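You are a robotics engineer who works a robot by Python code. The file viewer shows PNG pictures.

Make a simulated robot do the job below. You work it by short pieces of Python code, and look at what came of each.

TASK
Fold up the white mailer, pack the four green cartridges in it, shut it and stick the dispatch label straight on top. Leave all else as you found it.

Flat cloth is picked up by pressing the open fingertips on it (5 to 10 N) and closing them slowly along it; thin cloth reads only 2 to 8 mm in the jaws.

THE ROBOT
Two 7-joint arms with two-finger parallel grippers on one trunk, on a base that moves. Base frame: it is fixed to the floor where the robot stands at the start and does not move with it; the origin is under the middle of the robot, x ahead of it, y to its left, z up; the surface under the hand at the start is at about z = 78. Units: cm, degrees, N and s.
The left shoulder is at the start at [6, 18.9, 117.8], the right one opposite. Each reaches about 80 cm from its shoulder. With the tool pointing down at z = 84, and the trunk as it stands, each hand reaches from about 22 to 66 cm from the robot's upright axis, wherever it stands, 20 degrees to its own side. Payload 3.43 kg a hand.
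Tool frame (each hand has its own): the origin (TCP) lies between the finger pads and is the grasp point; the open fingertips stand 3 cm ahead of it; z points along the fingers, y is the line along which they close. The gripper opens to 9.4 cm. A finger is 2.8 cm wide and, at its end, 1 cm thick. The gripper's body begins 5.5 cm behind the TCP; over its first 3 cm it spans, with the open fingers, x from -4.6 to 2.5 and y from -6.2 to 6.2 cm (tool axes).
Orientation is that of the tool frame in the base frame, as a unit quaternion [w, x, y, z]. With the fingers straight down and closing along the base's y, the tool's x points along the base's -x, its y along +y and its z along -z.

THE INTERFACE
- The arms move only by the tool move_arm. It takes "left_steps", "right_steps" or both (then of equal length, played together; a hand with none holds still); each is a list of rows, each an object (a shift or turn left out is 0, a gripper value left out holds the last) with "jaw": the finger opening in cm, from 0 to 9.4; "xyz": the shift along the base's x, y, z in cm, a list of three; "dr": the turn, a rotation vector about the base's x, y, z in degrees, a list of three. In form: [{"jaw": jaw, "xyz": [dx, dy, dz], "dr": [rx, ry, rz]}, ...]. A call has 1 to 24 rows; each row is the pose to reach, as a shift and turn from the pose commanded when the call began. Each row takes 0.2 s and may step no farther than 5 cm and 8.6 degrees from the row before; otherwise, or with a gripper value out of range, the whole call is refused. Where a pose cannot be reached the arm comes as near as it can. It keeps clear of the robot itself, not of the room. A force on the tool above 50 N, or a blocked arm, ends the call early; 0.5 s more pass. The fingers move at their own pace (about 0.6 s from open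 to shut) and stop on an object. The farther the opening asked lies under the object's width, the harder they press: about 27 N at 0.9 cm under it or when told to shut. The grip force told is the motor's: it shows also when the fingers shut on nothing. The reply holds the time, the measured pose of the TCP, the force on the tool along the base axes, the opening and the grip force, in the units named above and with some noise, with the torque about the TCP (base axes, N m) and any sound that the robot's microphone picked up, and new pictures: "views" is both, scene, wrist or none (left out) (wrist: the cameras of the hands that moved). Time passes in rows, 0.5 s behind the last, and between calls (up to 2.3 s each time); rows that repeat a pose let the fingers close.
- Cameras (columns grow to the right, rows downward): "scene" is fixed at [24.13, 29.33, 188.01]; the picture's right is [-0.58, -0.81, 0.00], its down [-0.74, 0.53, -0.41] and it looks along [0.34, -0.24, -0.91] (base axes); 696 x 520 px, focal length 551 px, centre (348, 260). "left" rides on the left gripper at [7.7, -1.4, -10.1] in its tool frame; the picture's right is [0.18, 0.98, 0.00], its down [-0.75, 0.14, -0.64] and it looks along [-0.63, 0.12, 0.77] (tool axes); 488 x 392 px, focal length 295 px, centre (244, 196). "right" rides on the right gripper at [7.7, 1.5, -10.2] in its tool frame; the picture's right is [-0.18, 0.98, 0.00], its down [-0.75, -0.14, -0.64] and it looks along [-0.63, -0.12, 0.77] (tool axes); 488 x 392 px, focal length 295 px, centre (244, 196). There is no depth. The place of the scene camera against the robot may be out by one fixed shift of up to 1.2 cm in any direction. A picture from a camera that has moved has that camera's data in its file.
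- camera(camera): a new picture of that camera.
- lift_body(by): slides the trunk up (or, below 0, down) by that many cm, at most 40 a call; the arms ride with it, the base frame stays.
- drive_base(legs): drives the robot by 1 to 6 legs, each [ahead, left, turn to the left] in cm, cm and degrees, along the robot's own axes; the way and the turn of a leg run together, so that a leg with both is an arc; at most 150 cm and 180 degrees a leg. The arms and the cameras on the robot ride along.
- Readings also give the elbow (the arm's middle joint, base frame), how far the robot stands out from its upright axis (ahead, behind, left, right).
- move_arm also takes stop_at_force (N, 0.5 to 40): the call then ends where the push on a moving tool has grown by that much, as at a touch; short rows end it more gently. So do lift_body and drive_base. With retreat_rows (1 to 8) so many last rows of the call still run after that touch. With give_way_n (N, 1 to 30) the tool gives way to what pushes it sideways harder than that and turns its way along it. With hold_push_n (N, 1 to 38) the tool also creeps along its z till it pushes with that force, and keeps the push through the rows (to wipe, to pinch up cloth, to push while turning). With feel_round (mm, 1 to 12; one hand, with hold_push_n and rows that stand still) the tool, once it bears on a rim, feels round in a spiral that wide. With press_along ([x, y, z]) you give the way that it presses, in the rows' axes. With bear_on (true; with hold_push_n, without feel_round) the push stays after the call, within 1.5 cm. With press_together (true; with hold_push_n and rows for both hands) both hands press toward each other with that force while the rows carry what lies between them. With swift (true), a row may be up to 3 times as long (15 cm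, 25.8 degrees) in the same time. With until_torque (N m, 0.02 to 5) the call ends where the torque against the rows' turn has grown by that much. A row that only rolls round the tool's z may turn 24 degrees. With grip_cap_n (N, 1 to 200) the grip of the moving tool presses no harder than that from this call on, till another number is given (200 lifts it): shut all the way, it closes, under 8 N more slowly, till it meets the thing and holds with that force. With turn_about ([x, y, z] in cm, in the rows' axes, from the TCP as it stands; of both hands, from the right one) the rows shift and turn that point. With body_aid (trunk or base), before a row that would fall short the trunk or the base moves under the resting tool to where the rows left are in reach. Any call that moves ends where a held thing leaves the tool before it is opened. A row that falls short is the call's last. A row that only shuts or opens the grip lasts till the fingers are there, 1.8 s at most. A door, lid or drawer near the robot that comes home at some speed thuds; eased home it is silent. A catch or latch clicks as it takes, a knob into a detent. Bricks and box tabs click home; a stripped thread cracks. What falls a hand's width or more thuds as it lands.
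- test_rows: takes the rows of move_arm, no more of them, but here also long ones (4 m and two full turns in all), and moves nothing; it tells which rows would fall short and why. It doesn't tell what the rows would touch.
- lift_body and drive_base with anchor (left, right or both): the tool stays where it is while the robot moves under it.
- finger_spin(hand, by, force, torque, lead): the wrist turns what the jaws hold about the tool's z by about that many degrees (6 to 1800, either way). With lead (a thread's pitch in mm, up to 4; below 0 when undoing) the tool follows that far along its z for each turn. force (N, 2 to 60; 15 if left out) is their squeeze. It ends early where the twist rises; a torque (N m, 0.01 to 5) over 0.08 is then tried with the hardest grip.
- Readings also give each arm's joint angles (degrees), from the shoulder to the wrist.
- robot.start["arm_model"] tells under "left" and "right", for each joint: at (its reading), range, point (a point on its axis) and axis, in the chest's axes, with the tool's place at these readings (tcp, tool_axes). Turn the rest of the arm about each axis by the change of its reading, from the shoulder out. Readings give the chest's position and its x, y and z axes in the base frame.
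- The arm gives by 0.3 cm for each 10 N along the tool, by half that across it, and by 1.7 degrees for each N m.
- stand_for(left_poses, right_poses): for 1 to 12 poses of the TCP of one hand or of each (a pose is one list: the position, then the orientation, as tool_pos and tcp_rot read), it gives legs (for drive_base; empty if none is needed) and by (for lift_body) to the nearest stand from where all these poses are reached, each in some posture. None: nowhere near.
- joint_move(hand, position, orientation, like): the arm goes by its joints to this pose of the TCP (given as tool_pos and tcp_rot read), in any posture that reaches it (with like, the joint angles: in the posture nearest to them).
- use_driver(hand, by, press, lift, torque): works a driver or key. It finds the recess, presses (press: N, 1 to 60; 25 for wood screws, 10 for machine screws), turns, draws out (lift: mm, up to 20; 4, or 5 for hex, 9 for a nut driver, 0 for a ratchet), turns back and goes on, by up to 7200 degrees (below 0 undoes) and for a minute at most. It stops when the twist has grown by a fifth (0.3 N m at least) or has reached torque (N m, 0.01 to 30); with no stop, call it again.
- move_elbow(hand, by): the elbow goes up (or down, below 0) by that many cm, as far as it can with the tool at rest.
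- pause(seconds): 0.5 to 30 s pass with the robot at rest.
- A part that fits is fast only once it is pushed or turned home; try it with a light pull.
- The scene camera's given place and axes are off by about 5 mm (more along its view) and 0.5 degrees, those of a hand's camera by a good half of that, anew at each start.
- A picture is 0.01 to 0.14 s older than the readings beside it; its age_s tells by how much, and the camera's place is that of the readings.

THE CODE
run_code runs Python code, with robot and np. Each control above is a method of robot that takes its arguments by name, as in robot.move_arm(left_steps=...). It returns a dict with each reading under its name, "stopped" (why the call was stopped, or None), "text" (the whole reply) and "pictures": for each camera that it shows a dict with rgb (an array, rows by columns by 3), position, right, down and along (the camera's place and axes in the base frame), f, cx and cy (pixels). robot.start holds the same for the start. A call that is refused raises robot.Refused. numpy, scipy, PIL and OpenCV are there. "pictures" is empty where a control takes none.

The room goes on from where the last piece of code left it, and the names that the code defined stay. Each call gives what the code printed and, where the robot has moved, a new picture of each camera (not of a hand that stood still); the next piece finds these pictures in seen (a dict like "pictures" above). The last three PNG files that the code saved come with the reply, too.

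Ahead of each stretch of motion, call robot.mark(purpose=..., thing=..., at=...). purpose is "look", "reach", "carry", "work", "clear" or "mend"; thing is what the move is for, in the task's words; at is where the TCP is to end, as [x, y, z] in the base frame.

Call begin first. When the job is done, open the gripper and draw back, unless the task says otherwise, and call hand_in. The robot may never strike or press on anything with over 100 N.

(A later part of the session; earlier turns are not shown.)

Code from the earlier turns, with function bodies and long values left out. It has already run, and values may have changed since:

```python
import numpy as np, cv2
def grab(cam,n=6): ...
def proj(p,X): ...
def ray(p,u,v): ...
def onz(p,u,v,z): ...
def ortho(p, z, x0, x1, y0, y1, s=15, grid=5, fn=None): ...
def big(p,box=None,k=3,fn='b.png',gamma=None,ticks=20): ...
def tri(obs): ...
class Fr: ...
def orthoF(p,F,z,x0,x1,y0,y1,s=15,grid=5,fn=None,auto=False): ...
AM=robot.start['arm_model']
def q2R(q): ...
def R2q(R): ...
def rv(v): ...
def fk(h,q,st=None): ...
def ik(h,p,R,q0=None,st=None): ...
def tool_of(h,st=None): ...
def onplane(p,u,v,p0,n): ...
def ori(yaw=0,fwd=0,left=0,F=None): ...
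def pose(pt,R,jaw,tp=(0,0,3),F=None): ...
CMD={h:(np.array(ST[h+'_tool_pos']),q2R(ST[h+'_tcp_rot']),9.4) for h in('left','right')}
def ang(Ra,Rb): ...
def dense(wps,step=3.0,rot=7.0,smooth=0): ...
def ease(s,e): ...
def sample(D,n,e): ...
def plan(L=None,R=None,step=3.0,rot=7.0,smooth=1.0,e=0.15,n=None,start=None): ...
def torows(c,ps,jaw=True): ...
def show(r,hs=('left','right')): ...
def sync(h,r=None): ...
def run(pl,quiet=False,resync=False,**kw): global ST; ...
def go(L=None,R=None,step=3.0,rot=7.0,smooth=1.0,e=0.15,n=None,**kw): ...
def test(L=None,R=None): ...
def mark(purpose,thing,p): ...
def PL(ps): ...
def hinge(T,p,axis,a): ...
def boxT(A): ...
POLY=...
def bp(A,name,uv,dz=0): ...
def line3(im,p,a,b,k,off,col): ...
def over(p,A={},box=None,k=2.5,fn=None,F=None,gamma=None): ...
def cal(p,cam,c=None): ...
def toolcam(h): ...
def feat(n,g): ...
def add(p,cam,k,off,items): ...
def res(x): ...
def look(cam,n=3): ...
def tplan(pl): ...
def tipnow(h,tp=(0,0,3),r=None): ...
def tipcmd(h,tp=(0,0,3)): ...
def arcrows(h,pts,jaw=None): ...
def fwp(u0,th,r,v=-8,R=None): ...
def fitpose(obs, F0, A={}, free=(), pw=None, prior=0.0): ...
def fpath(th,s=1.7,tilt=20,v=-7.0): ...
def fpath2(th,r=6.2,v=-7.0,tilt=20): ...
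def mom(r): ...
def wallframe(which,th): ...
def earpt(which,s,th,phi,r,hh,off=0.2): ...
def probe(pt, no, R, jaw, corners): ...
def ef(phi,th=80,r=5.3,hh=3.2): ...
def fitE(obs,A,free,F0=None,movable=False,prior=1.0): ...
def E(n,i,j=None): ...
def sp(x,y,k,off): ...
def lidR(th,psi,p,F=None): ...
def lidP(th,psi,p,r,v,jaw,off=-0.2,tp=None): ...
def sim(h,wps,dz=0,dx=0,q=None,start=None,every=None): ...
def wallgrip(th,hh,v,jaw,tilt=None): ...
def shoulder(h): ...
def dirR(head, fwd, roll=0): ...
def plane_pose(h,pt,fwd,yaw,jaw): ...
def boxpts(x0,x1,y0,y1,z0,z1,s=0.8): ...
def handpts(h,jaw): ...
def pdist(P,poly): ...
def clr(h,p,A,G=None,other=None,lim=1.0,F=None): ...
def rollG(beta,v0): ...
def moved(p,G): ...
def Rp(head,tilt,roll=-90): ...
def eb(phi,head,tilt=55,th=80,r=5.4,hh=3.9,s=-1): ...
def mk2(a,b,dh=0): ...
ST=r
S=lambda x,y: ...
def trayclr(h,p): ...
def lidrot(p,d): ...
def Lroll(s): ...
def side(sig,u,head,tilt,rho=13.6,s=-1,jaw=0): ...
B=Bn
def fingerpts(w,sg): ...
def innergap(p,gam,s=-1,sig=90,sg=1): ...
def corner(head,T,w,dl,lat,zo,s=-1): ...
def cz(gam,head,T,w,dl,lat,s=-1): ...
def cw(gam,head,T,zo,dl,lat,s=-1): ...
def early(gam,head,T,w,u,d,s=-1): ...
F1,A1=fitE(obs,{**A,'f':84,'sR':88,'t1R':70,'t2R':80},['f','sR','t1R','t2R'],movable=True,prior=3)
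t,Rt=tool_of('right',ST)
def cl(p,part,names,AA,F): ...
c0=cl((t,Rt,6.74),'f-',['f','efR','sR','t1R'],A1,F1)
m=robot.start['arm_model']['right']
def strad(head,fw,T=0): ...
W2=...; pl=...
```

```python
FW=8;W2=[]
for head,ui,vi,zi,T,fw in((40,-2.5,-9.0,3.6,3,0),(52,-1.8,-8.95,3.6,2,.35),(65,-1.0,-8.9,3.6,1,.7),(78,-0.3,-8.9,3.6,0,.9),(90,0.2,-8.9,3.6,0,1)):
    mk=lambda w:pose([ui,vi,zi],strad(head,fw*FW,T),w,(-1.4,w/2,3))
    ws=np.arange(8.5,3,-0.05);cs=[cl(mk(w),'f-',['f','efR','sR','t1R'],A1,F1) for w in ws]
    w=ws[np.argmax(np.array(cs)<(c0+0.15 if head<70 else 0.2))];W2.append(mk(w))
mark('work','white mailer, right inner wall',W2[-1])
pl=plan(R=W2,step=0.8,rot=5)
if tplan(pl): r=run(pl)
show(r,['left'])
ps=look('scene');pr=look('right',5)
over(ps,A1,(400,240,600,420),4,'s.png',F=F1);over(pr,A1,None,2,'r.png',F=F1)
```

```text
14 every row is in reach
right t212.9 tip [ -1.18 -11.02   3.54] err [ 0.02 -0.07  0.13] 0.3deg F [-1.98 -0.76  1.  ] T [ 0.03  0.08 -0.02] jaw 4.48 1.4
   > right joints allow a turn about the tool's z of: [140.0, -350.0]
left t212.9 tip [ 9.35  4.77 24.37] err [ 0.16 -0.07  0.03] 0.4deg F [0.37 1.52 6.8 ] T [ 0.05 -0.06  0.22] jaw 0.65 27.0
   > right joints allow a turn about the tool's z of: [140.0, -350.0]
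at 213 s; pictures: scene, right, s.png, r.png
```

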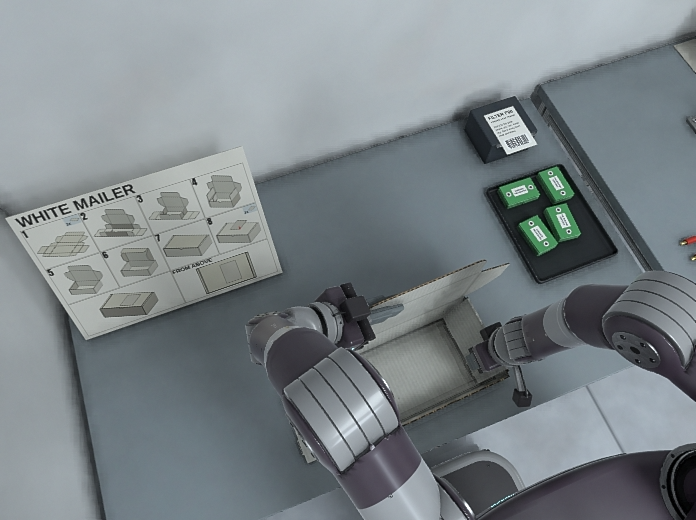

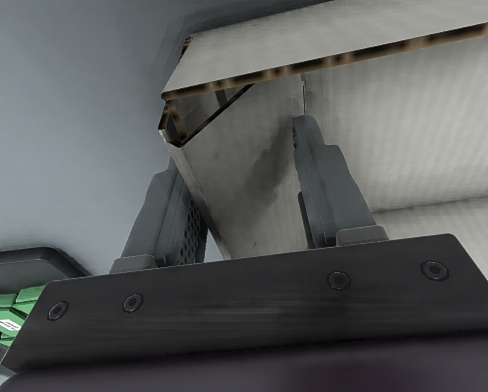

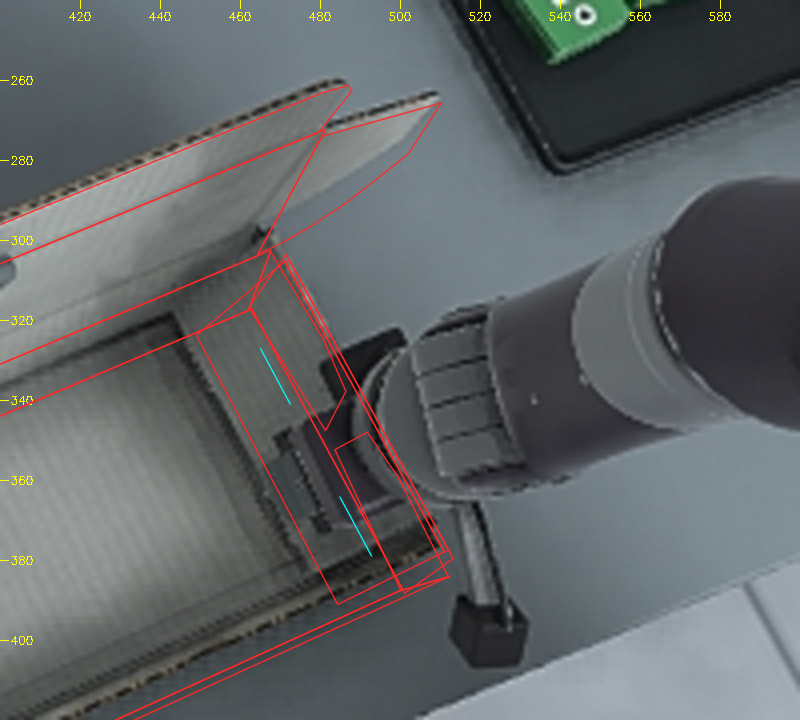

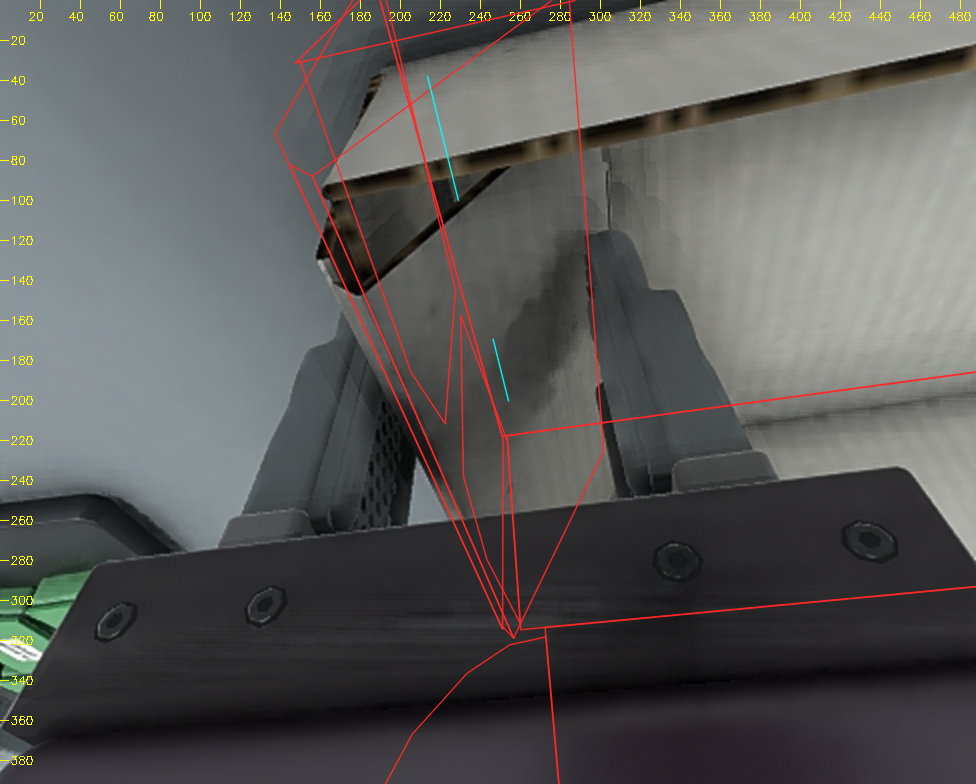

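```python
pr=look('right',6);ps=look('scene',5)
big(pr,(145,75,225,165),11,'r2.png',gamma='auto',ticks=10);big(pr,(140,10,400,260),3.8,'r.png',gamma='auto');big(ps,(280,250,540,480),4.2,'s.png',gamma='auto')
```

```text
at 213 s; pictures: r2.png, r.png, s.png
```

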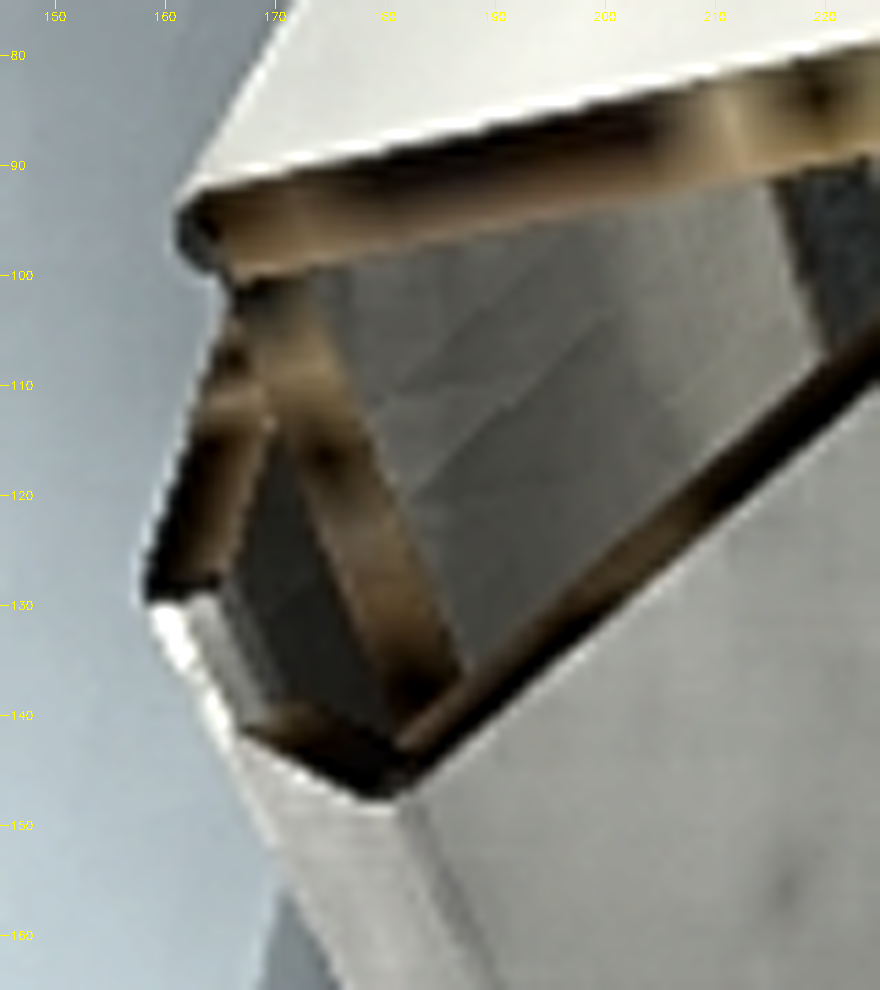

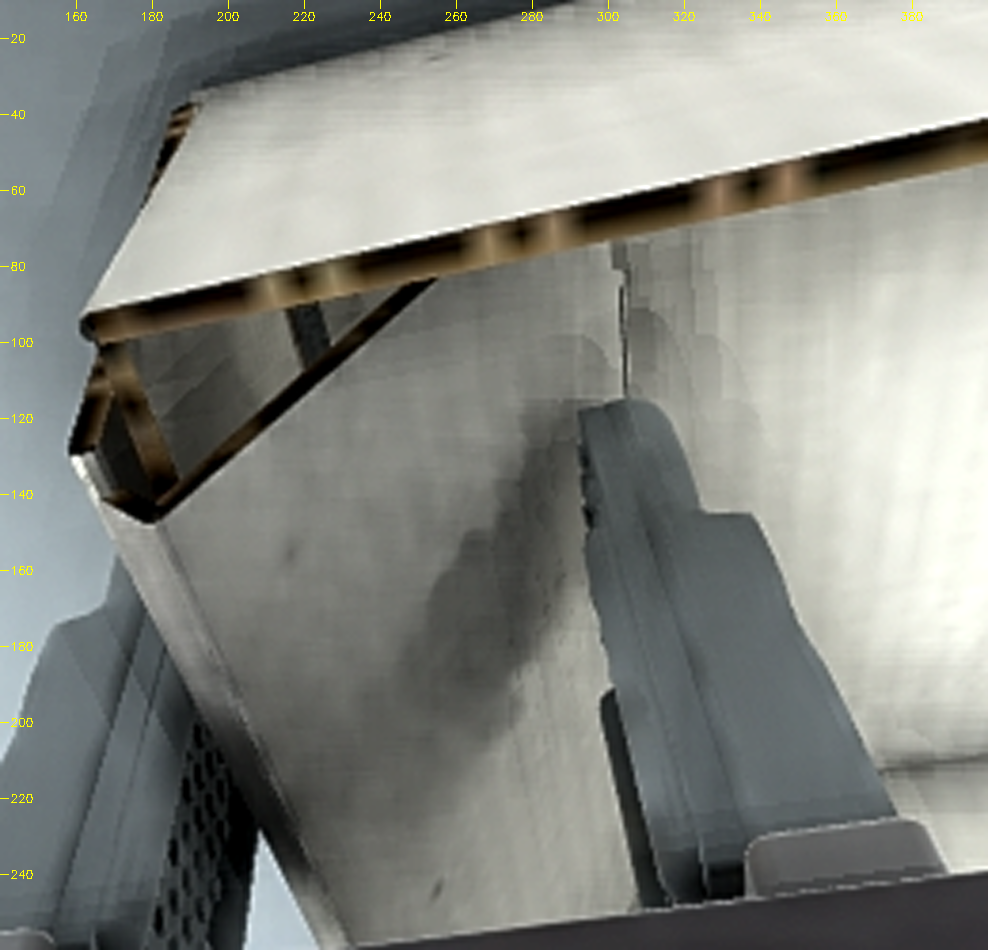

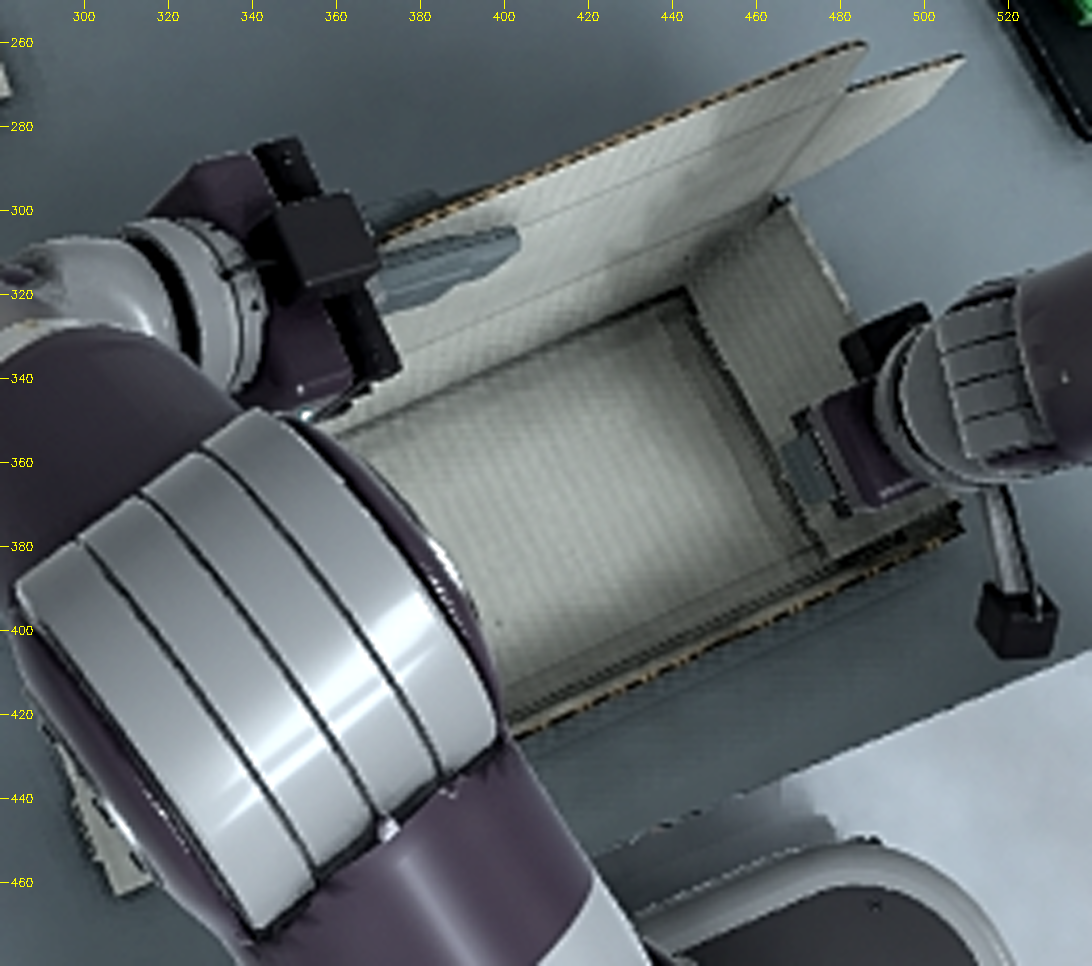

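```python
obs=[(pr,'t2R',(-7.7,-20.65),(179.5,145)),(pr,'t1R',(-7.7,-20.05),(169,140.5)),(pr,'sR',(-8.1,-20.05),(161.5,129)),(pr,'f',(-15.45,-12.2),(165,96)),
(pr,'f',[(-15.45,-12.2),(-15.45,12.2)],(400,46.5)),(pr,'t2R',[(-7.7,-20.65),(-7.4,-28.05)],(253,84)),(pr,'t2R',[(-7.4,-28.05),(7.4,-28.05)],(300,76)),
(pr,'t2R',[(-7.7,-20.65),(7.7,-20.65)],(229,254)),(pr,'f',(-7.9,-12.2),(192,37)),(pr,'base',[(-7.9,-12.2),(-7.9,12.2)],(280,8)),(pr,'base',[(7.9,-12.2),(7.9,12.2)],(380,212)),
(ps,'t2R',(7.4,-28.05),(444,318.5)),(ps,'t2R',(7.7,-20.65),(467,300.5)),(ps,'t2R',(-7.4,-28.05),(477,382.5)),(ps,'f',(-15.45,-12.2),(508.5,376)),(ps,'f',[(-15.45,-12.2),(-15.45,12.2)],(402,425)),
(ps,'base',[(7.9,-12.2),(7.9,12.2)],(362,352))]
F1,A1=fitE(obs,A1,['f','sR','t1R','t2R'],F0=F1,movable=True,prior=.3)
obs2=[(ps,'flap',[(38.05,-10),(38.05,10)],(420,287)),(ps,'lid',[(31,-10),(31,10)],(440,288.5)),(ps,'b',[(15.45,-10),(15.45,10)],(400,326.5)),(ps,'b',(15.45,-12.2),(466,297.5))]
_,A1=fitE(obs2,A1,['b','lid','flap'],F0=F1)
over(ps,A1,(280,250,540,480),4.2,'s.png',F=F1);over(pr,A1,None,2,'r.png',F=F1)
print(B.l(F1.o),F1.ang-B.ang,A1)
t,Rt=tool_of('right',ST);print(F1.l(t),F1.l(t+3*Rt[:,2]),F1.dl(Rt[:,1]))
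```

```text
shift [ 1.57 -0.17  0.9 ] {'f': 82.3, 'sR': 89.2, 't1R': 45.6, 't2R': 100.3} res [ 0.1  0.7 -1.2 -1.3  0.8 -1.  -3.2  1.1 -0.3  1.8  0.8  0.4  5.4 -2.4
 -5.  -0.9 -1.4 -1.3 -1.1 -2.7  1.5  1.   0.9 -0.6  1.   0.4]
shift [0. 0. 0.] {'b': 90.3, 'lid': 1.6, 'flap': 1.9} res [ 0.  -0.   0.  -0.5  0.3]
[ 1.81 -0.01  0.  ] 1.1504109557146478 {'f': 82.26192183069489, 'efR': 88.8420786024496, 'b': 90.29288912282483, 'wL': 0, 'lid': 1.5503996990446658, 'flap': 1.8603027767775722, 'wR': 0, 'ebR': 88.17960413414008, 'sR': 89.1956681960738, 't2R': 100.31898662416461, 't1R': 45.58696141928362}
[ -3.62 -10.94   6.51] [ -3.21 -10.94   3.54] [0.02 1.   0.  ]
at 213 s; pictures: s.png, r.png
```

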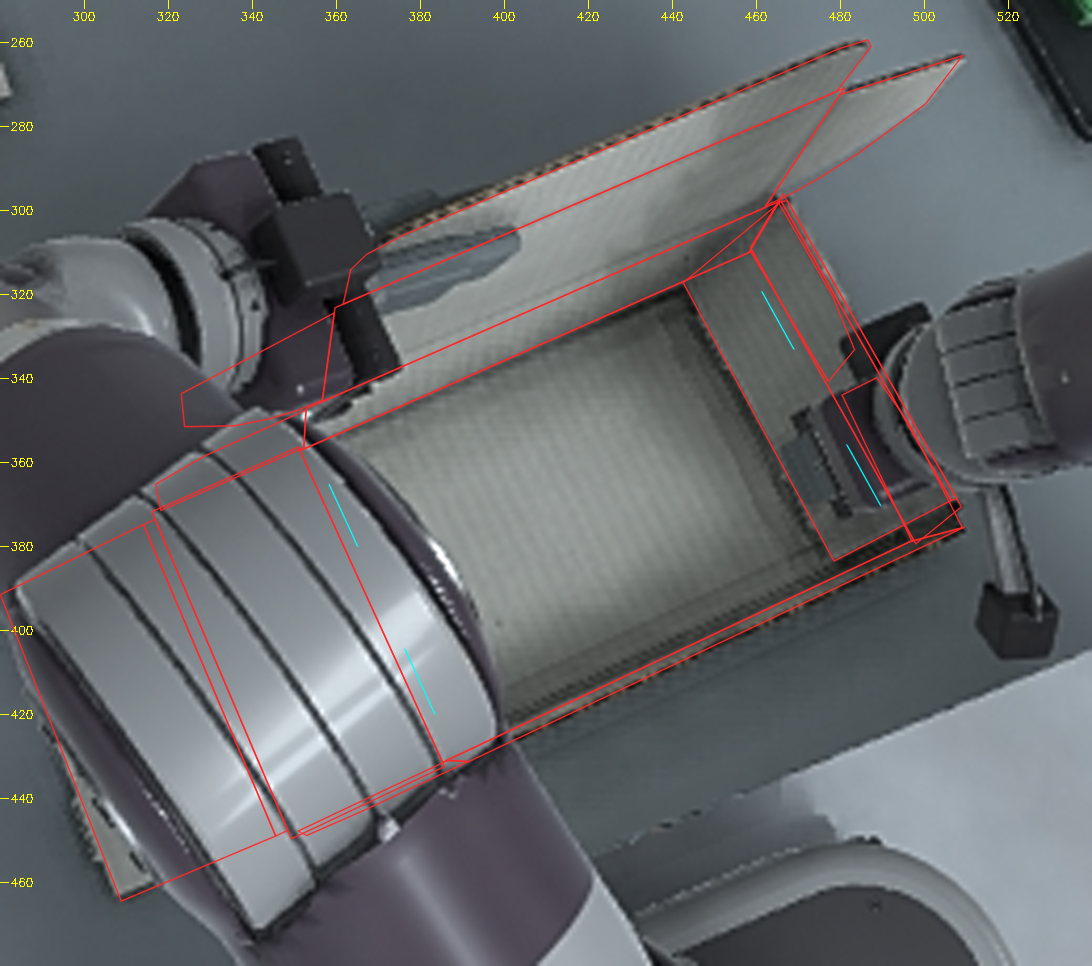

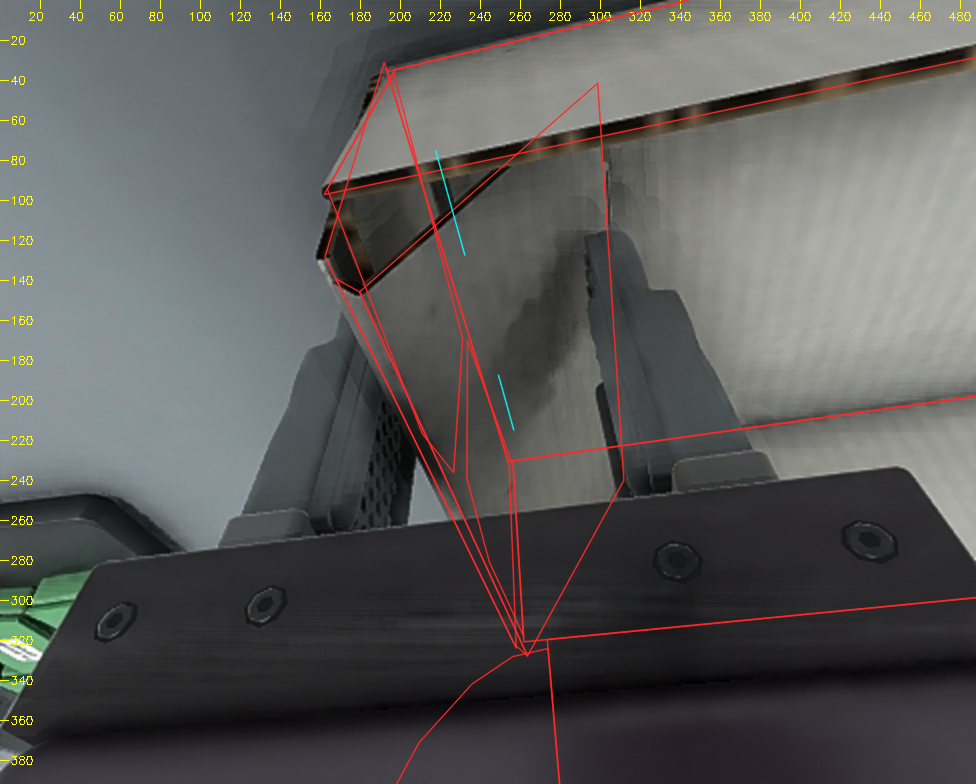

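```python
B=F1;A=A1
def sq(w,z,u=-3.2,vo=-12.85,fw=8,jaw=None): return pose([u,vo+w/2,z],strad(90,fw),w if jaw is None else jaw)
pl=plan(R=[sq(3.9,2.9,vo=-12.95),sq(2.9,2.2)],step=0.35,rot=3)
print(len(pl['right']))
r=run(pl,grip_cap_n=22)
show(r,['left'])
pr=look('right',5)
big(pr,(140,10,400,260),3.8,'r.png',gamma='auto')
```

```text
5
right t214.6 tip [ -3.22 -11.58   2.32] err [-0.01 -0.2   0.12] 0.5deg F [ 1.03 -1.52  7.4 ] T [ 0.12 -0.03 -0.11] jaw 3.0 3.9
   > right joints allow a turn about the tool's z of: [140.0, -350.0]
left t214.6 tip [ 7.66  4.63 24.37] err [ 0.18 -0.07  0.03] 0.3deg F [0.61 1.46 6.9 ] T [ 0.05 -0.05  0.13] jaw 0.65 26.8
   > right joints allow a turn about the tool's z of: [140.0, -350.0]
at 215 s; pictures: scene, right, r.png
```

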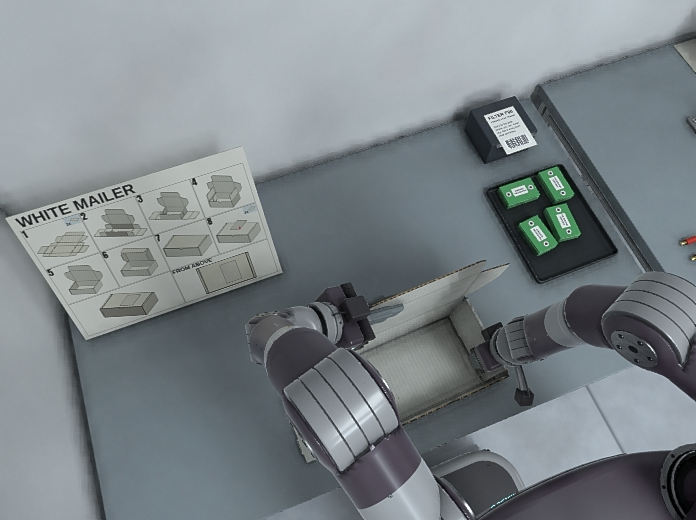

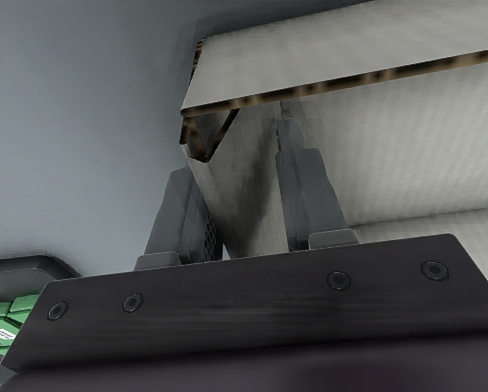

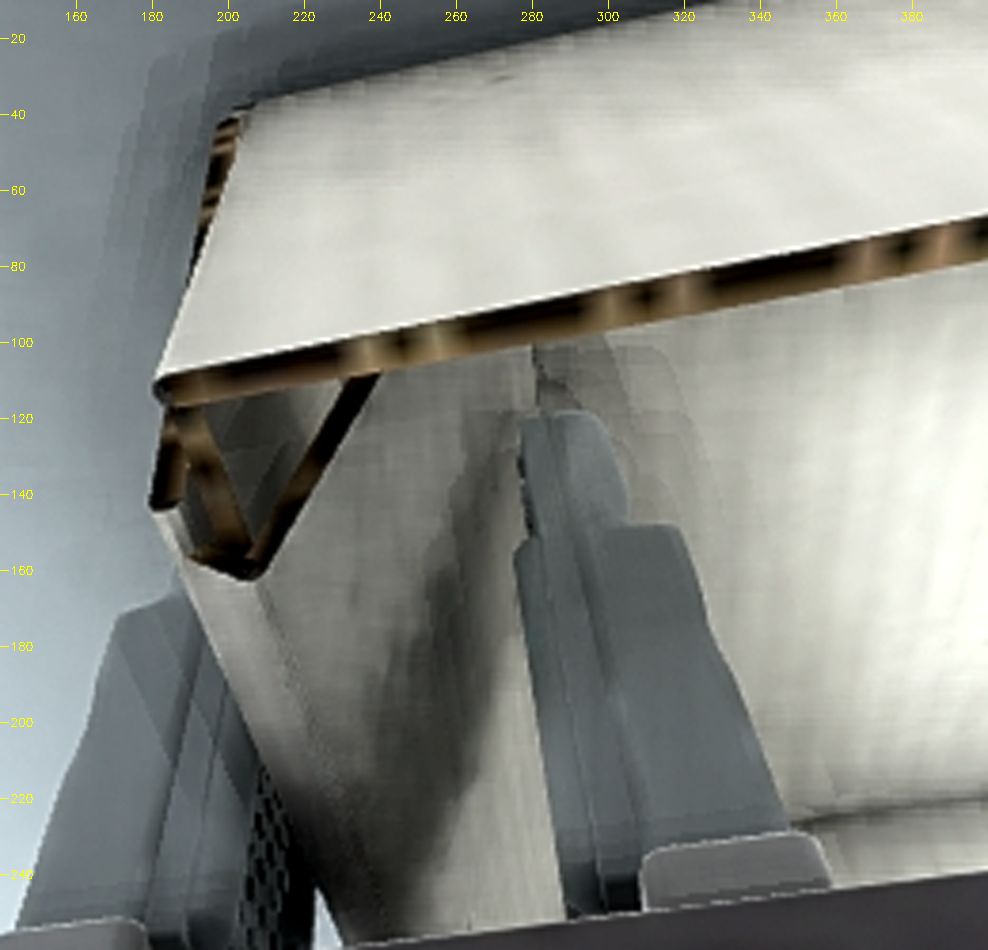

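```python
p3=pose([-3.2,-12.15,1.5],strad(90,8),0.0)
pl=plan(R=[sq(2.0,1.8),sq(1.35,1.5),p3],step=0.35,rot=3,n=5)
pl['right']+= [p3]*2
print([round(p[2],2) for p in pl['right']])
r=run(pl,grip_cap_n=22)
show(r,['left'])
pr=look('right',5)
big(pr,(140,10,400,260),3.8,'r.png',gamma='auto')
```

```text
[2.66, 2.29, 1.91, 1.54, 0.0, 0.0, 0.0]
right t216.1 tip [ -3.26 -12.16   2.11] err [-0.05 -0.01  0.61] 0.3deg F [-0.7  -0.56 16.3 ] T [-0.13  0.14 -0.12] jaw 1.27 17.2
   > right joints allow a turn about the tool's z of: [140.0, -350.0]
left t216.1 tip [ 7.45  4.66 24.33] err [-0.02 -0.04 -0.02] 0.3deg F [0.21 0.96 7.9 ] T [ 0.06 -0.02  0.03] jaw 0.65 26.6
   > right joints allow a turn about the tool's z of: [140.0, -350.0]
at 216 s; pictures: scene, right, r.png
```

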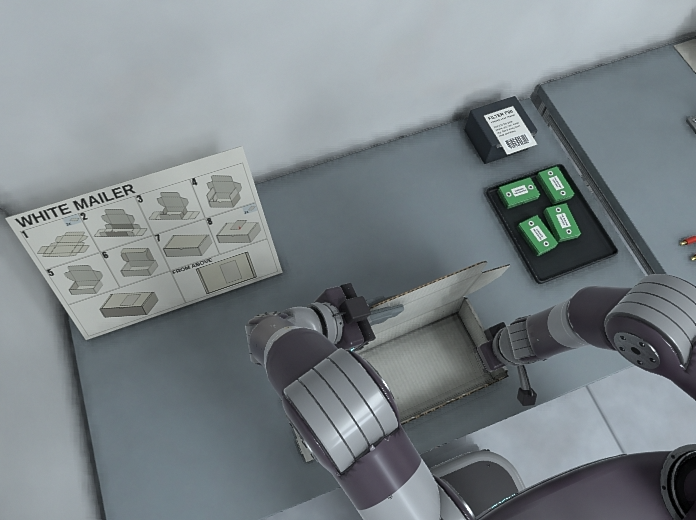

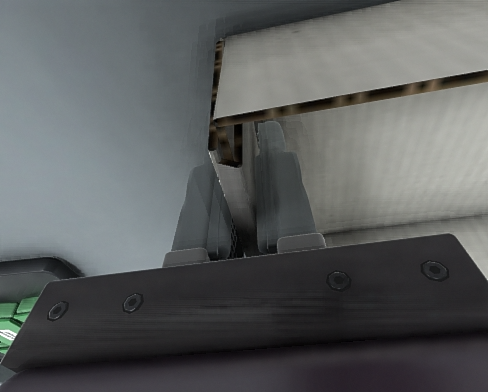

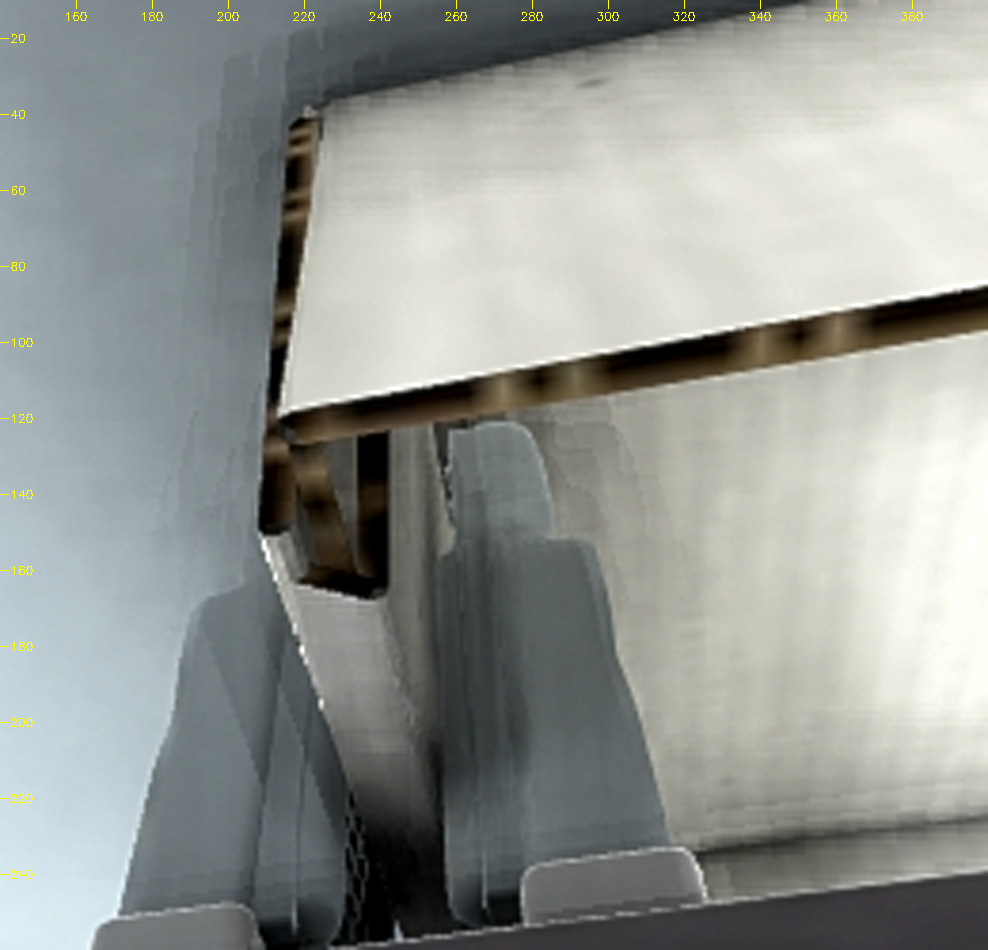

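```python
print([l for l in r['text'].split('\n') if not l.startswith(('left_','right_'))]); print([k for k in r.keys()])
big(pr,(195,105,275,185),11,'r2.png',gamma='auto',ticks=10)
obs=[(pr,'t2R',(-7.7,-20.65),(238,164.5)),(pr,'t1R',(-7.7,-20.05),(220.5,162)),(pr,'sR',(-8.1,-20.05),(212.5,149)),(pr,'f',(-15.45,-12.2),(217,122.5)),
(pr,'f',[(-15.45,-12.2),(-15.45,12.2)],(400,89)),(pr,'t2R',[(-7.7,-20.65),(-7.4,-28.05)],(238,125)),
(pr,'f',(-7.9,-12.2),(225,40)),(pr,'base',[(-7.9,-12.2),(-7.9,12.2)],(320,10)),(pr,'base',[(7.9,-12.2),(7.9,12.2)],(380,225))]
F1,A1=fitE(obs,{**A,'t1R':65,'t2R':115},['f','sR','t1R','t2R'],movable=True,prior=1)
over(pr,A1,(140,10,400,260),3.8,'r.png',F=F1)
```

```text
['time_s: 216.1', "right joints allow a turn about the tool's z of: [140.0, -350.0]", 'trunk travel left (down, up): [-73.0, 26.0]', 'robot x, y, heading: [-5.98, 6.86, -14.4]', 'stands out: [52.1, 25.1, 35.7, 27.3]', 'chest position: [-5.67, 6.69, 116.02]', 'chest axes: [[0.9683, -0.2497, 0.0001], [0.2497, 0.9683, -0.0008], [0.0002, 0.0008, 1.0]]']
['stopped', 'text', 'time_s', 'left_tool_pos', 'left_tcp_rot', 'left_wrist_force', 'left_mean force', 'left_still pressing with', 'left_ft_torque', 'left_opening', 'left_grip_force', 'left_joint angles', 'left_elbow', 'right_tool_pos', 'right_tcp_rot', 'right_wrist_force', 'right_mean force', 'right_ft_torque', 'right_opening', 'right_grip_force', 'right_joint angles', 'right_elbow', "right joints allow a turn about the tool's z of", 'trunk travel left (down, up)', 'robot x, y, heading', 'stands out', 'chest position', 'chest axes', 'pictures']
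shift [-0.37  0.45  1.67] {'f': 84.2, 'sR': 90.0, 't1R': 60.2, 't2R': 120.1} res [ 0.2  0.1 -2.  -1.5  1.4 -0.4 -1.6  2.3  2.  -0.   3.3 -1.6 -3.8 -0.5]
at 216 s; pictures: r2.png, r.png
```

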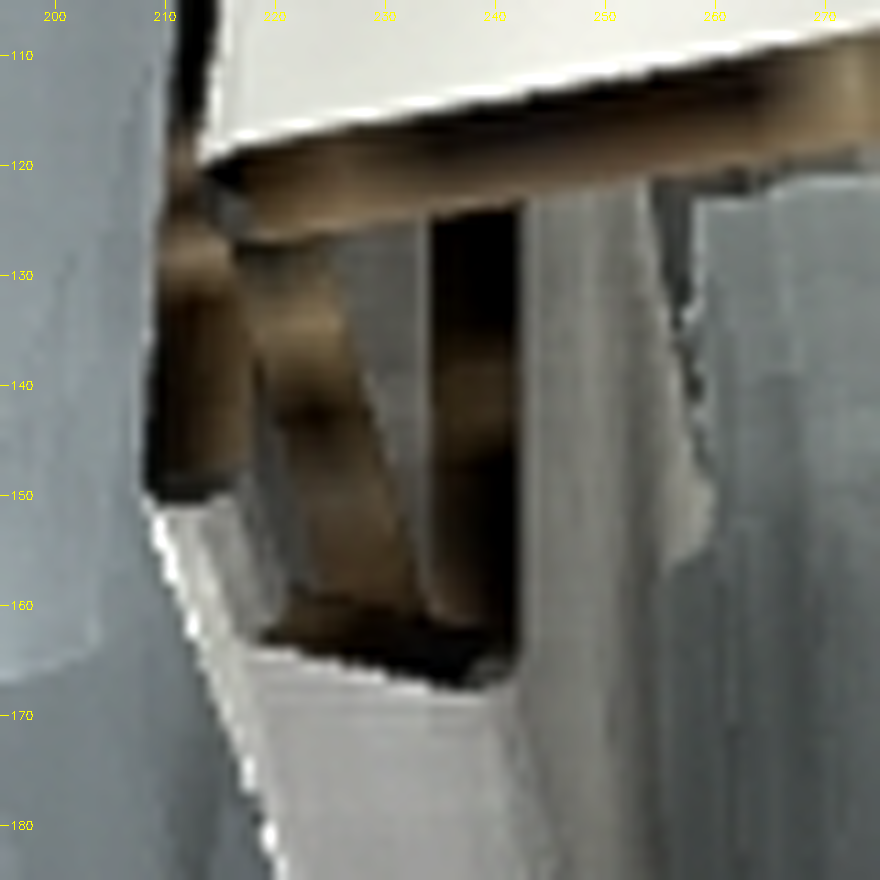

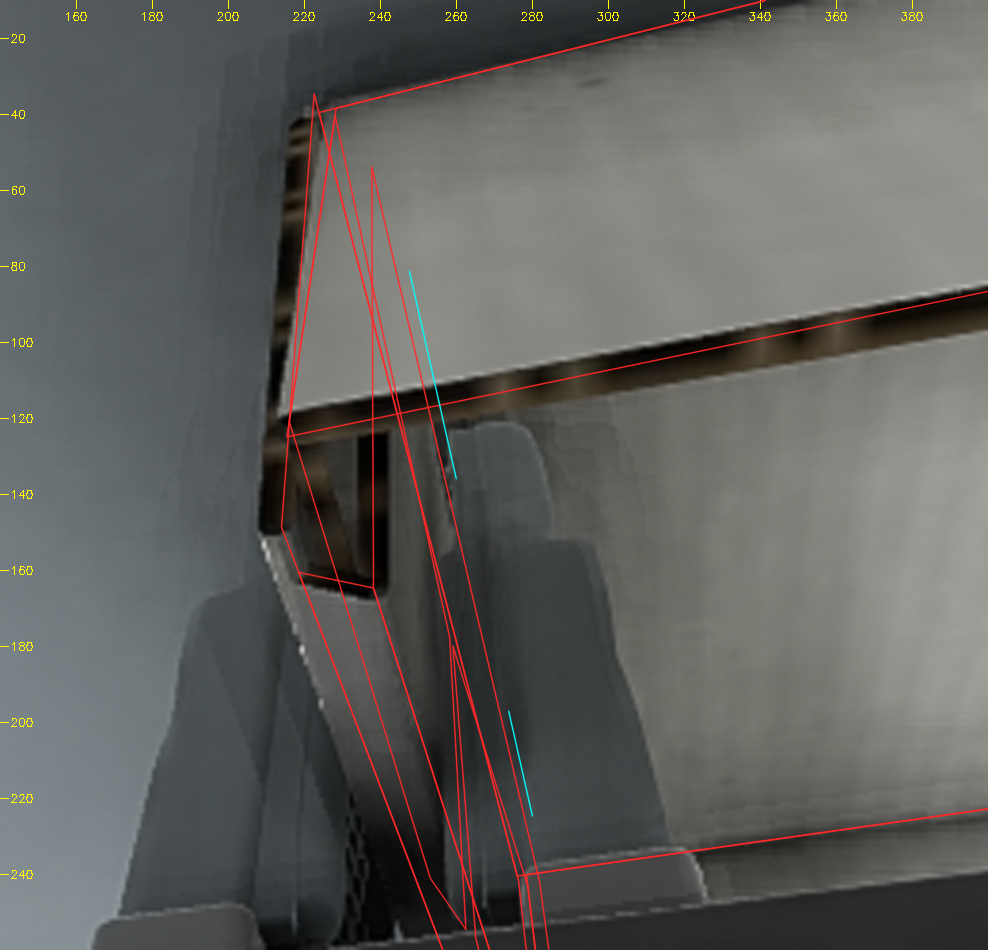

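```python
p4=pose([-3.2,-12.15,0.5],strad(90,8),0.0)
pl=plan(R=[p4],n=4,e=0)
r=run(pl,grip_cap_n=18,stop_at_force=20)
print(r['text'].split('\n')[0:3])
pr=look('right',5)
big(pr,(195,105,275,185),11,'r2.png',gamma='auto',ticks=10)
```

```text
right t217.5 tip [ -3.14 -12.27   1.08] err [ 0.05 -0.12  0.58] 0.3deg F [-0.94 -2.85 21.1 ] T [-0.14 -0.01 -0.13] jaw 1.31 15.7
   > right joints allow a turn about the tool's z of: [140.0, -350.0]
['time_s: 217.5', 'left_tool_pos: [43.26, 6.7, 103.72]', 'left_tcp_rot: [0.344, 0.677, 0.523, -0.387]']
at 218 s; pictures: scene, right, r2.png
```

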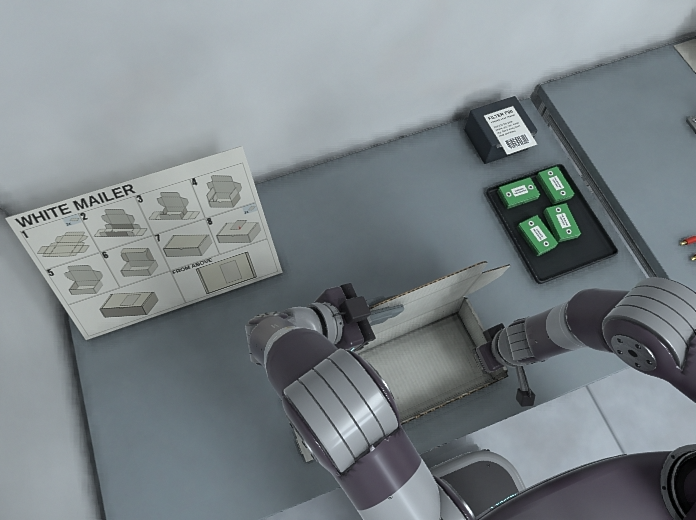

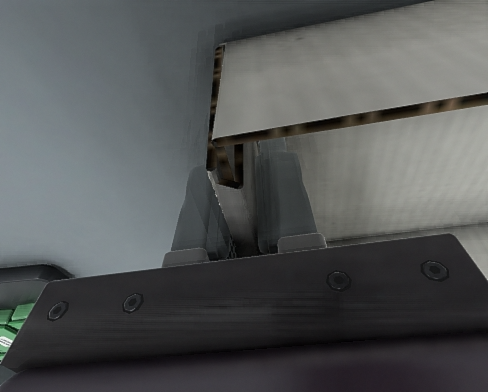

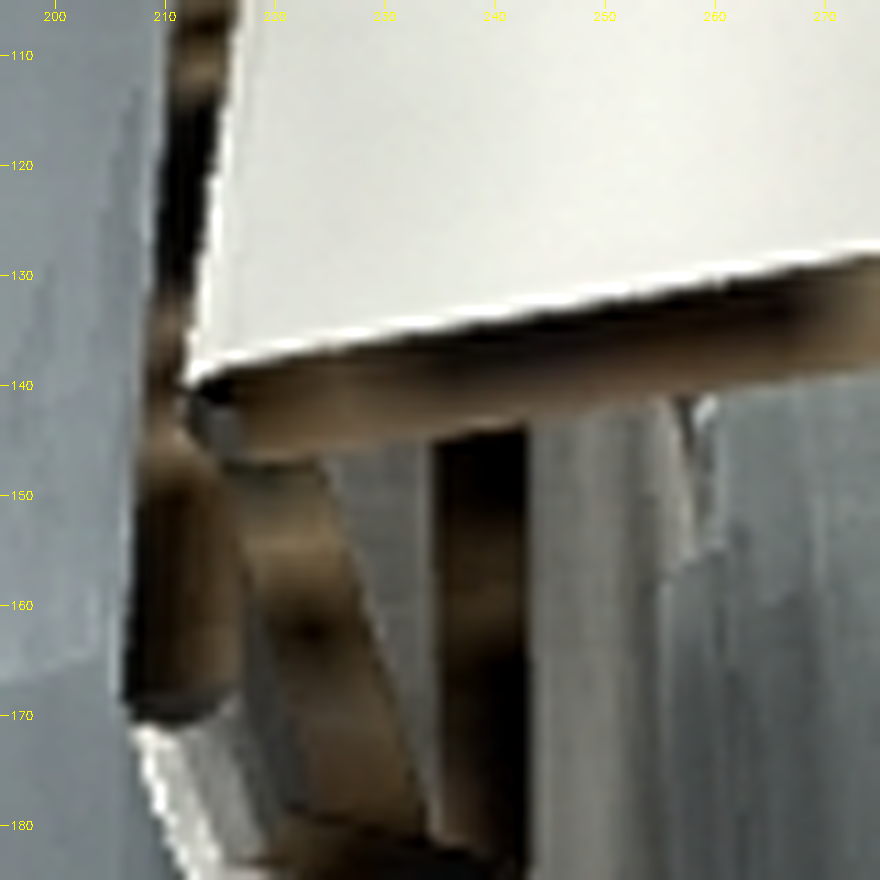

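```python
Rs=strad(90,8)
w1=pose([-3.2,-11.55,1.7],Rs,3.2);w2=pose([-2.9,-11.75,4.2],Rs,2.7);w3=pose([-2.7,-11.95,5.65],Rs,2.1);w4=pose([-2.7,-12.15,5.65],Rs,0)
mark('work','white mailer, top of right wall',w4)
pl=plan(R=[w1,w2,w3],step=1.0,rot=3,smooth=0.5)
pl['right']=[(pl['right'][0][0]*.3+CMD['right'][0]*.7,Rs,2.2)]+[(p[0],p[1],max(p[2],2.1)) for p in pl['right']]+[w4]*2
print([(B.l(p[0]+3*Rs[:,2]).round(2).tolist(),round(p[2],1)) for p in pl['right']])
```

```text
[([-3.2, -12.09, 0.61], 2.2), ([-3.2, -11.96, 0.88], 2.1), ([-3.19, -11.62, 1.7], 3.2), ([-3.1, -11.62, 2.57], 3.0), ([-2.99, -11.69, 3.46], 2.8), ([-2.88, -11.77, 4.35], 2.6), ([-2.76, -11.89, 5.23], 2.3), ([-2.7, -11.95, 5.65], 2.1), ([-2.7, -12.15, 5.65], 0.0), ([-2.7, -12.15, 5.65], 0.0)]
at 218 s; pictures: none, as the robot has not moved
```

```python
rows=[(-3.2,-12.05,0.9,2.1),(-3.2,-11.8,1.25,2.8),(-3.15,-11.6,2.0,3.2),(-3.0,-11.7,3.2,2.85),(-2.85,-11.85,4.5,2.5),(-2.7,-11.95,5.5,2.15),(-2.7,-12.1,5.65,0),(-2.7,-12.15,5.65,0),(-2.7,-12.15,5.65,0)]
r=run({'right':[pose(x[:3],Rs,x[3]) for x in rows]},grip_cap_n=18)
show(r,['left'])
pr=look('right',5)
big(pr,(170,10,330,260),3.9,'r.png',gamma='auto')
```

```text
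right t219.8 tip [ -2.59 -12.18   5.55] err [ 0.12 -0.03 -0.1 ] 0.4deg F [ 1.    0.11 -2.7 ] T [ 0.03 -0.03 -0.18] jaw 1.31 16.9
   > right joints allow a turn about the tool's z of: [140.0, -340.0]
left t219.8 tip [ 7.64  4.61 24.28] err [ 0.19 -0.08 -0.08] 0.3deg F [-0.28  0.35  9.  ] T [ 0.02 -0.01 -0.02] jaw 0.65 27.1
   > right joints allow a turn about the tool's z of: [140.0, -340.0]
at 220 s; pictures: scene, right, r.png
```

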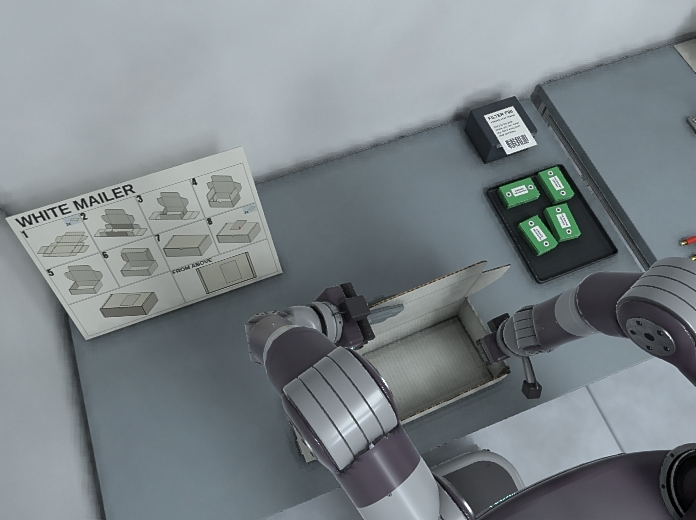

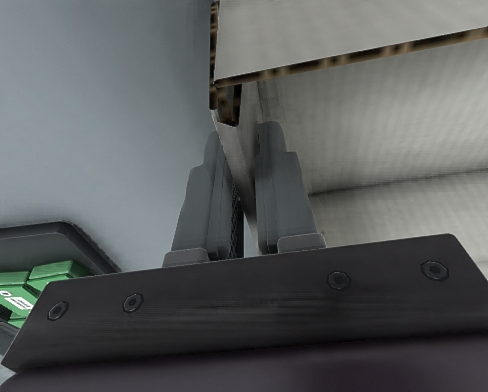

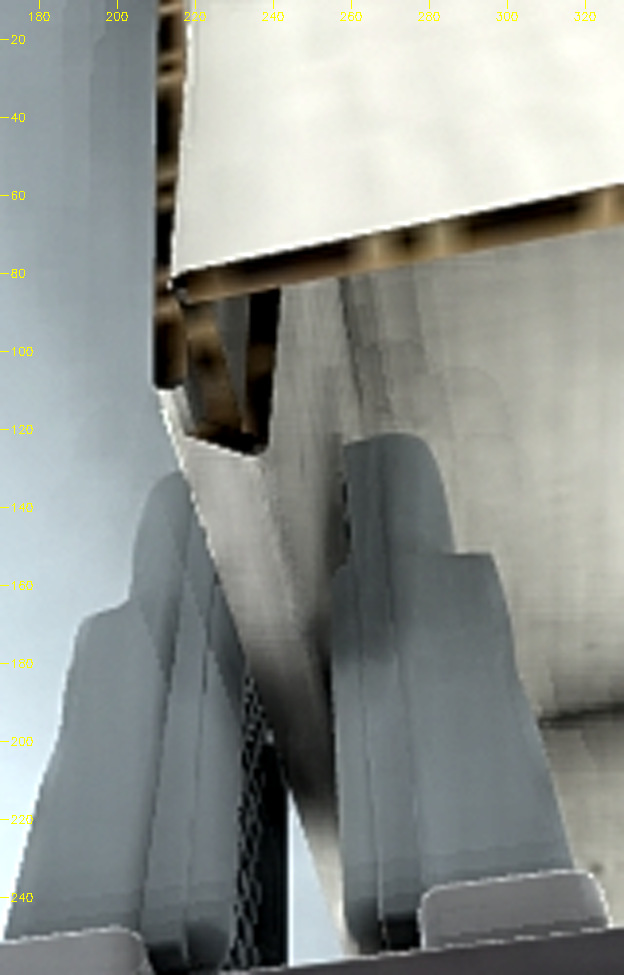

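```python
ps=look('scene',5)
A1={**A,'f':84,'sR':90,'t1R':60,'t2R':120}
big(ps,(420,280,540,420),7,'s.png',gamma='auto')
for nm,uv,px in(('t2R',(-7.7,-20.65),(236,124)),('sR',(-8.1,-20.05),(213,108)),('f',(-15.45,-12.2),(217,84))):
    X=bp(A1,nm,uv);d=B.dl(ray(pr,*px));c=B.l(pr['position']);s=(X[0]-c[0])/d[0];print(nm,X,'ray at that u:',c+s*d,' at that z:',c+(X[2]-c[2])/d[2]*d)
over(pr,A1,None,2,'r.png');over(ps,A1,(280,250,540,480),4.2,'s2.png')
```

```text
t2R [ -7.7  -11.88   8.1 ] ray at that u: [ -7.7  -11.57  10.88]  at that z: [ -5.88 -11.93   8.1 ]
sR [ -8.1 -12.4   7.8] ray at that u: [ -8.1  -12.07  10.61]  at that z: [ -6.51 -12.63   7.8 ]
f [ -8.69 -12.2    7.66] ray at that u: [ -8.69 -11.81  10.61]  at that z: [ -7.28 -12.29   7.66]
at 220 s; pictures: s.png, r.png, s2.png
```

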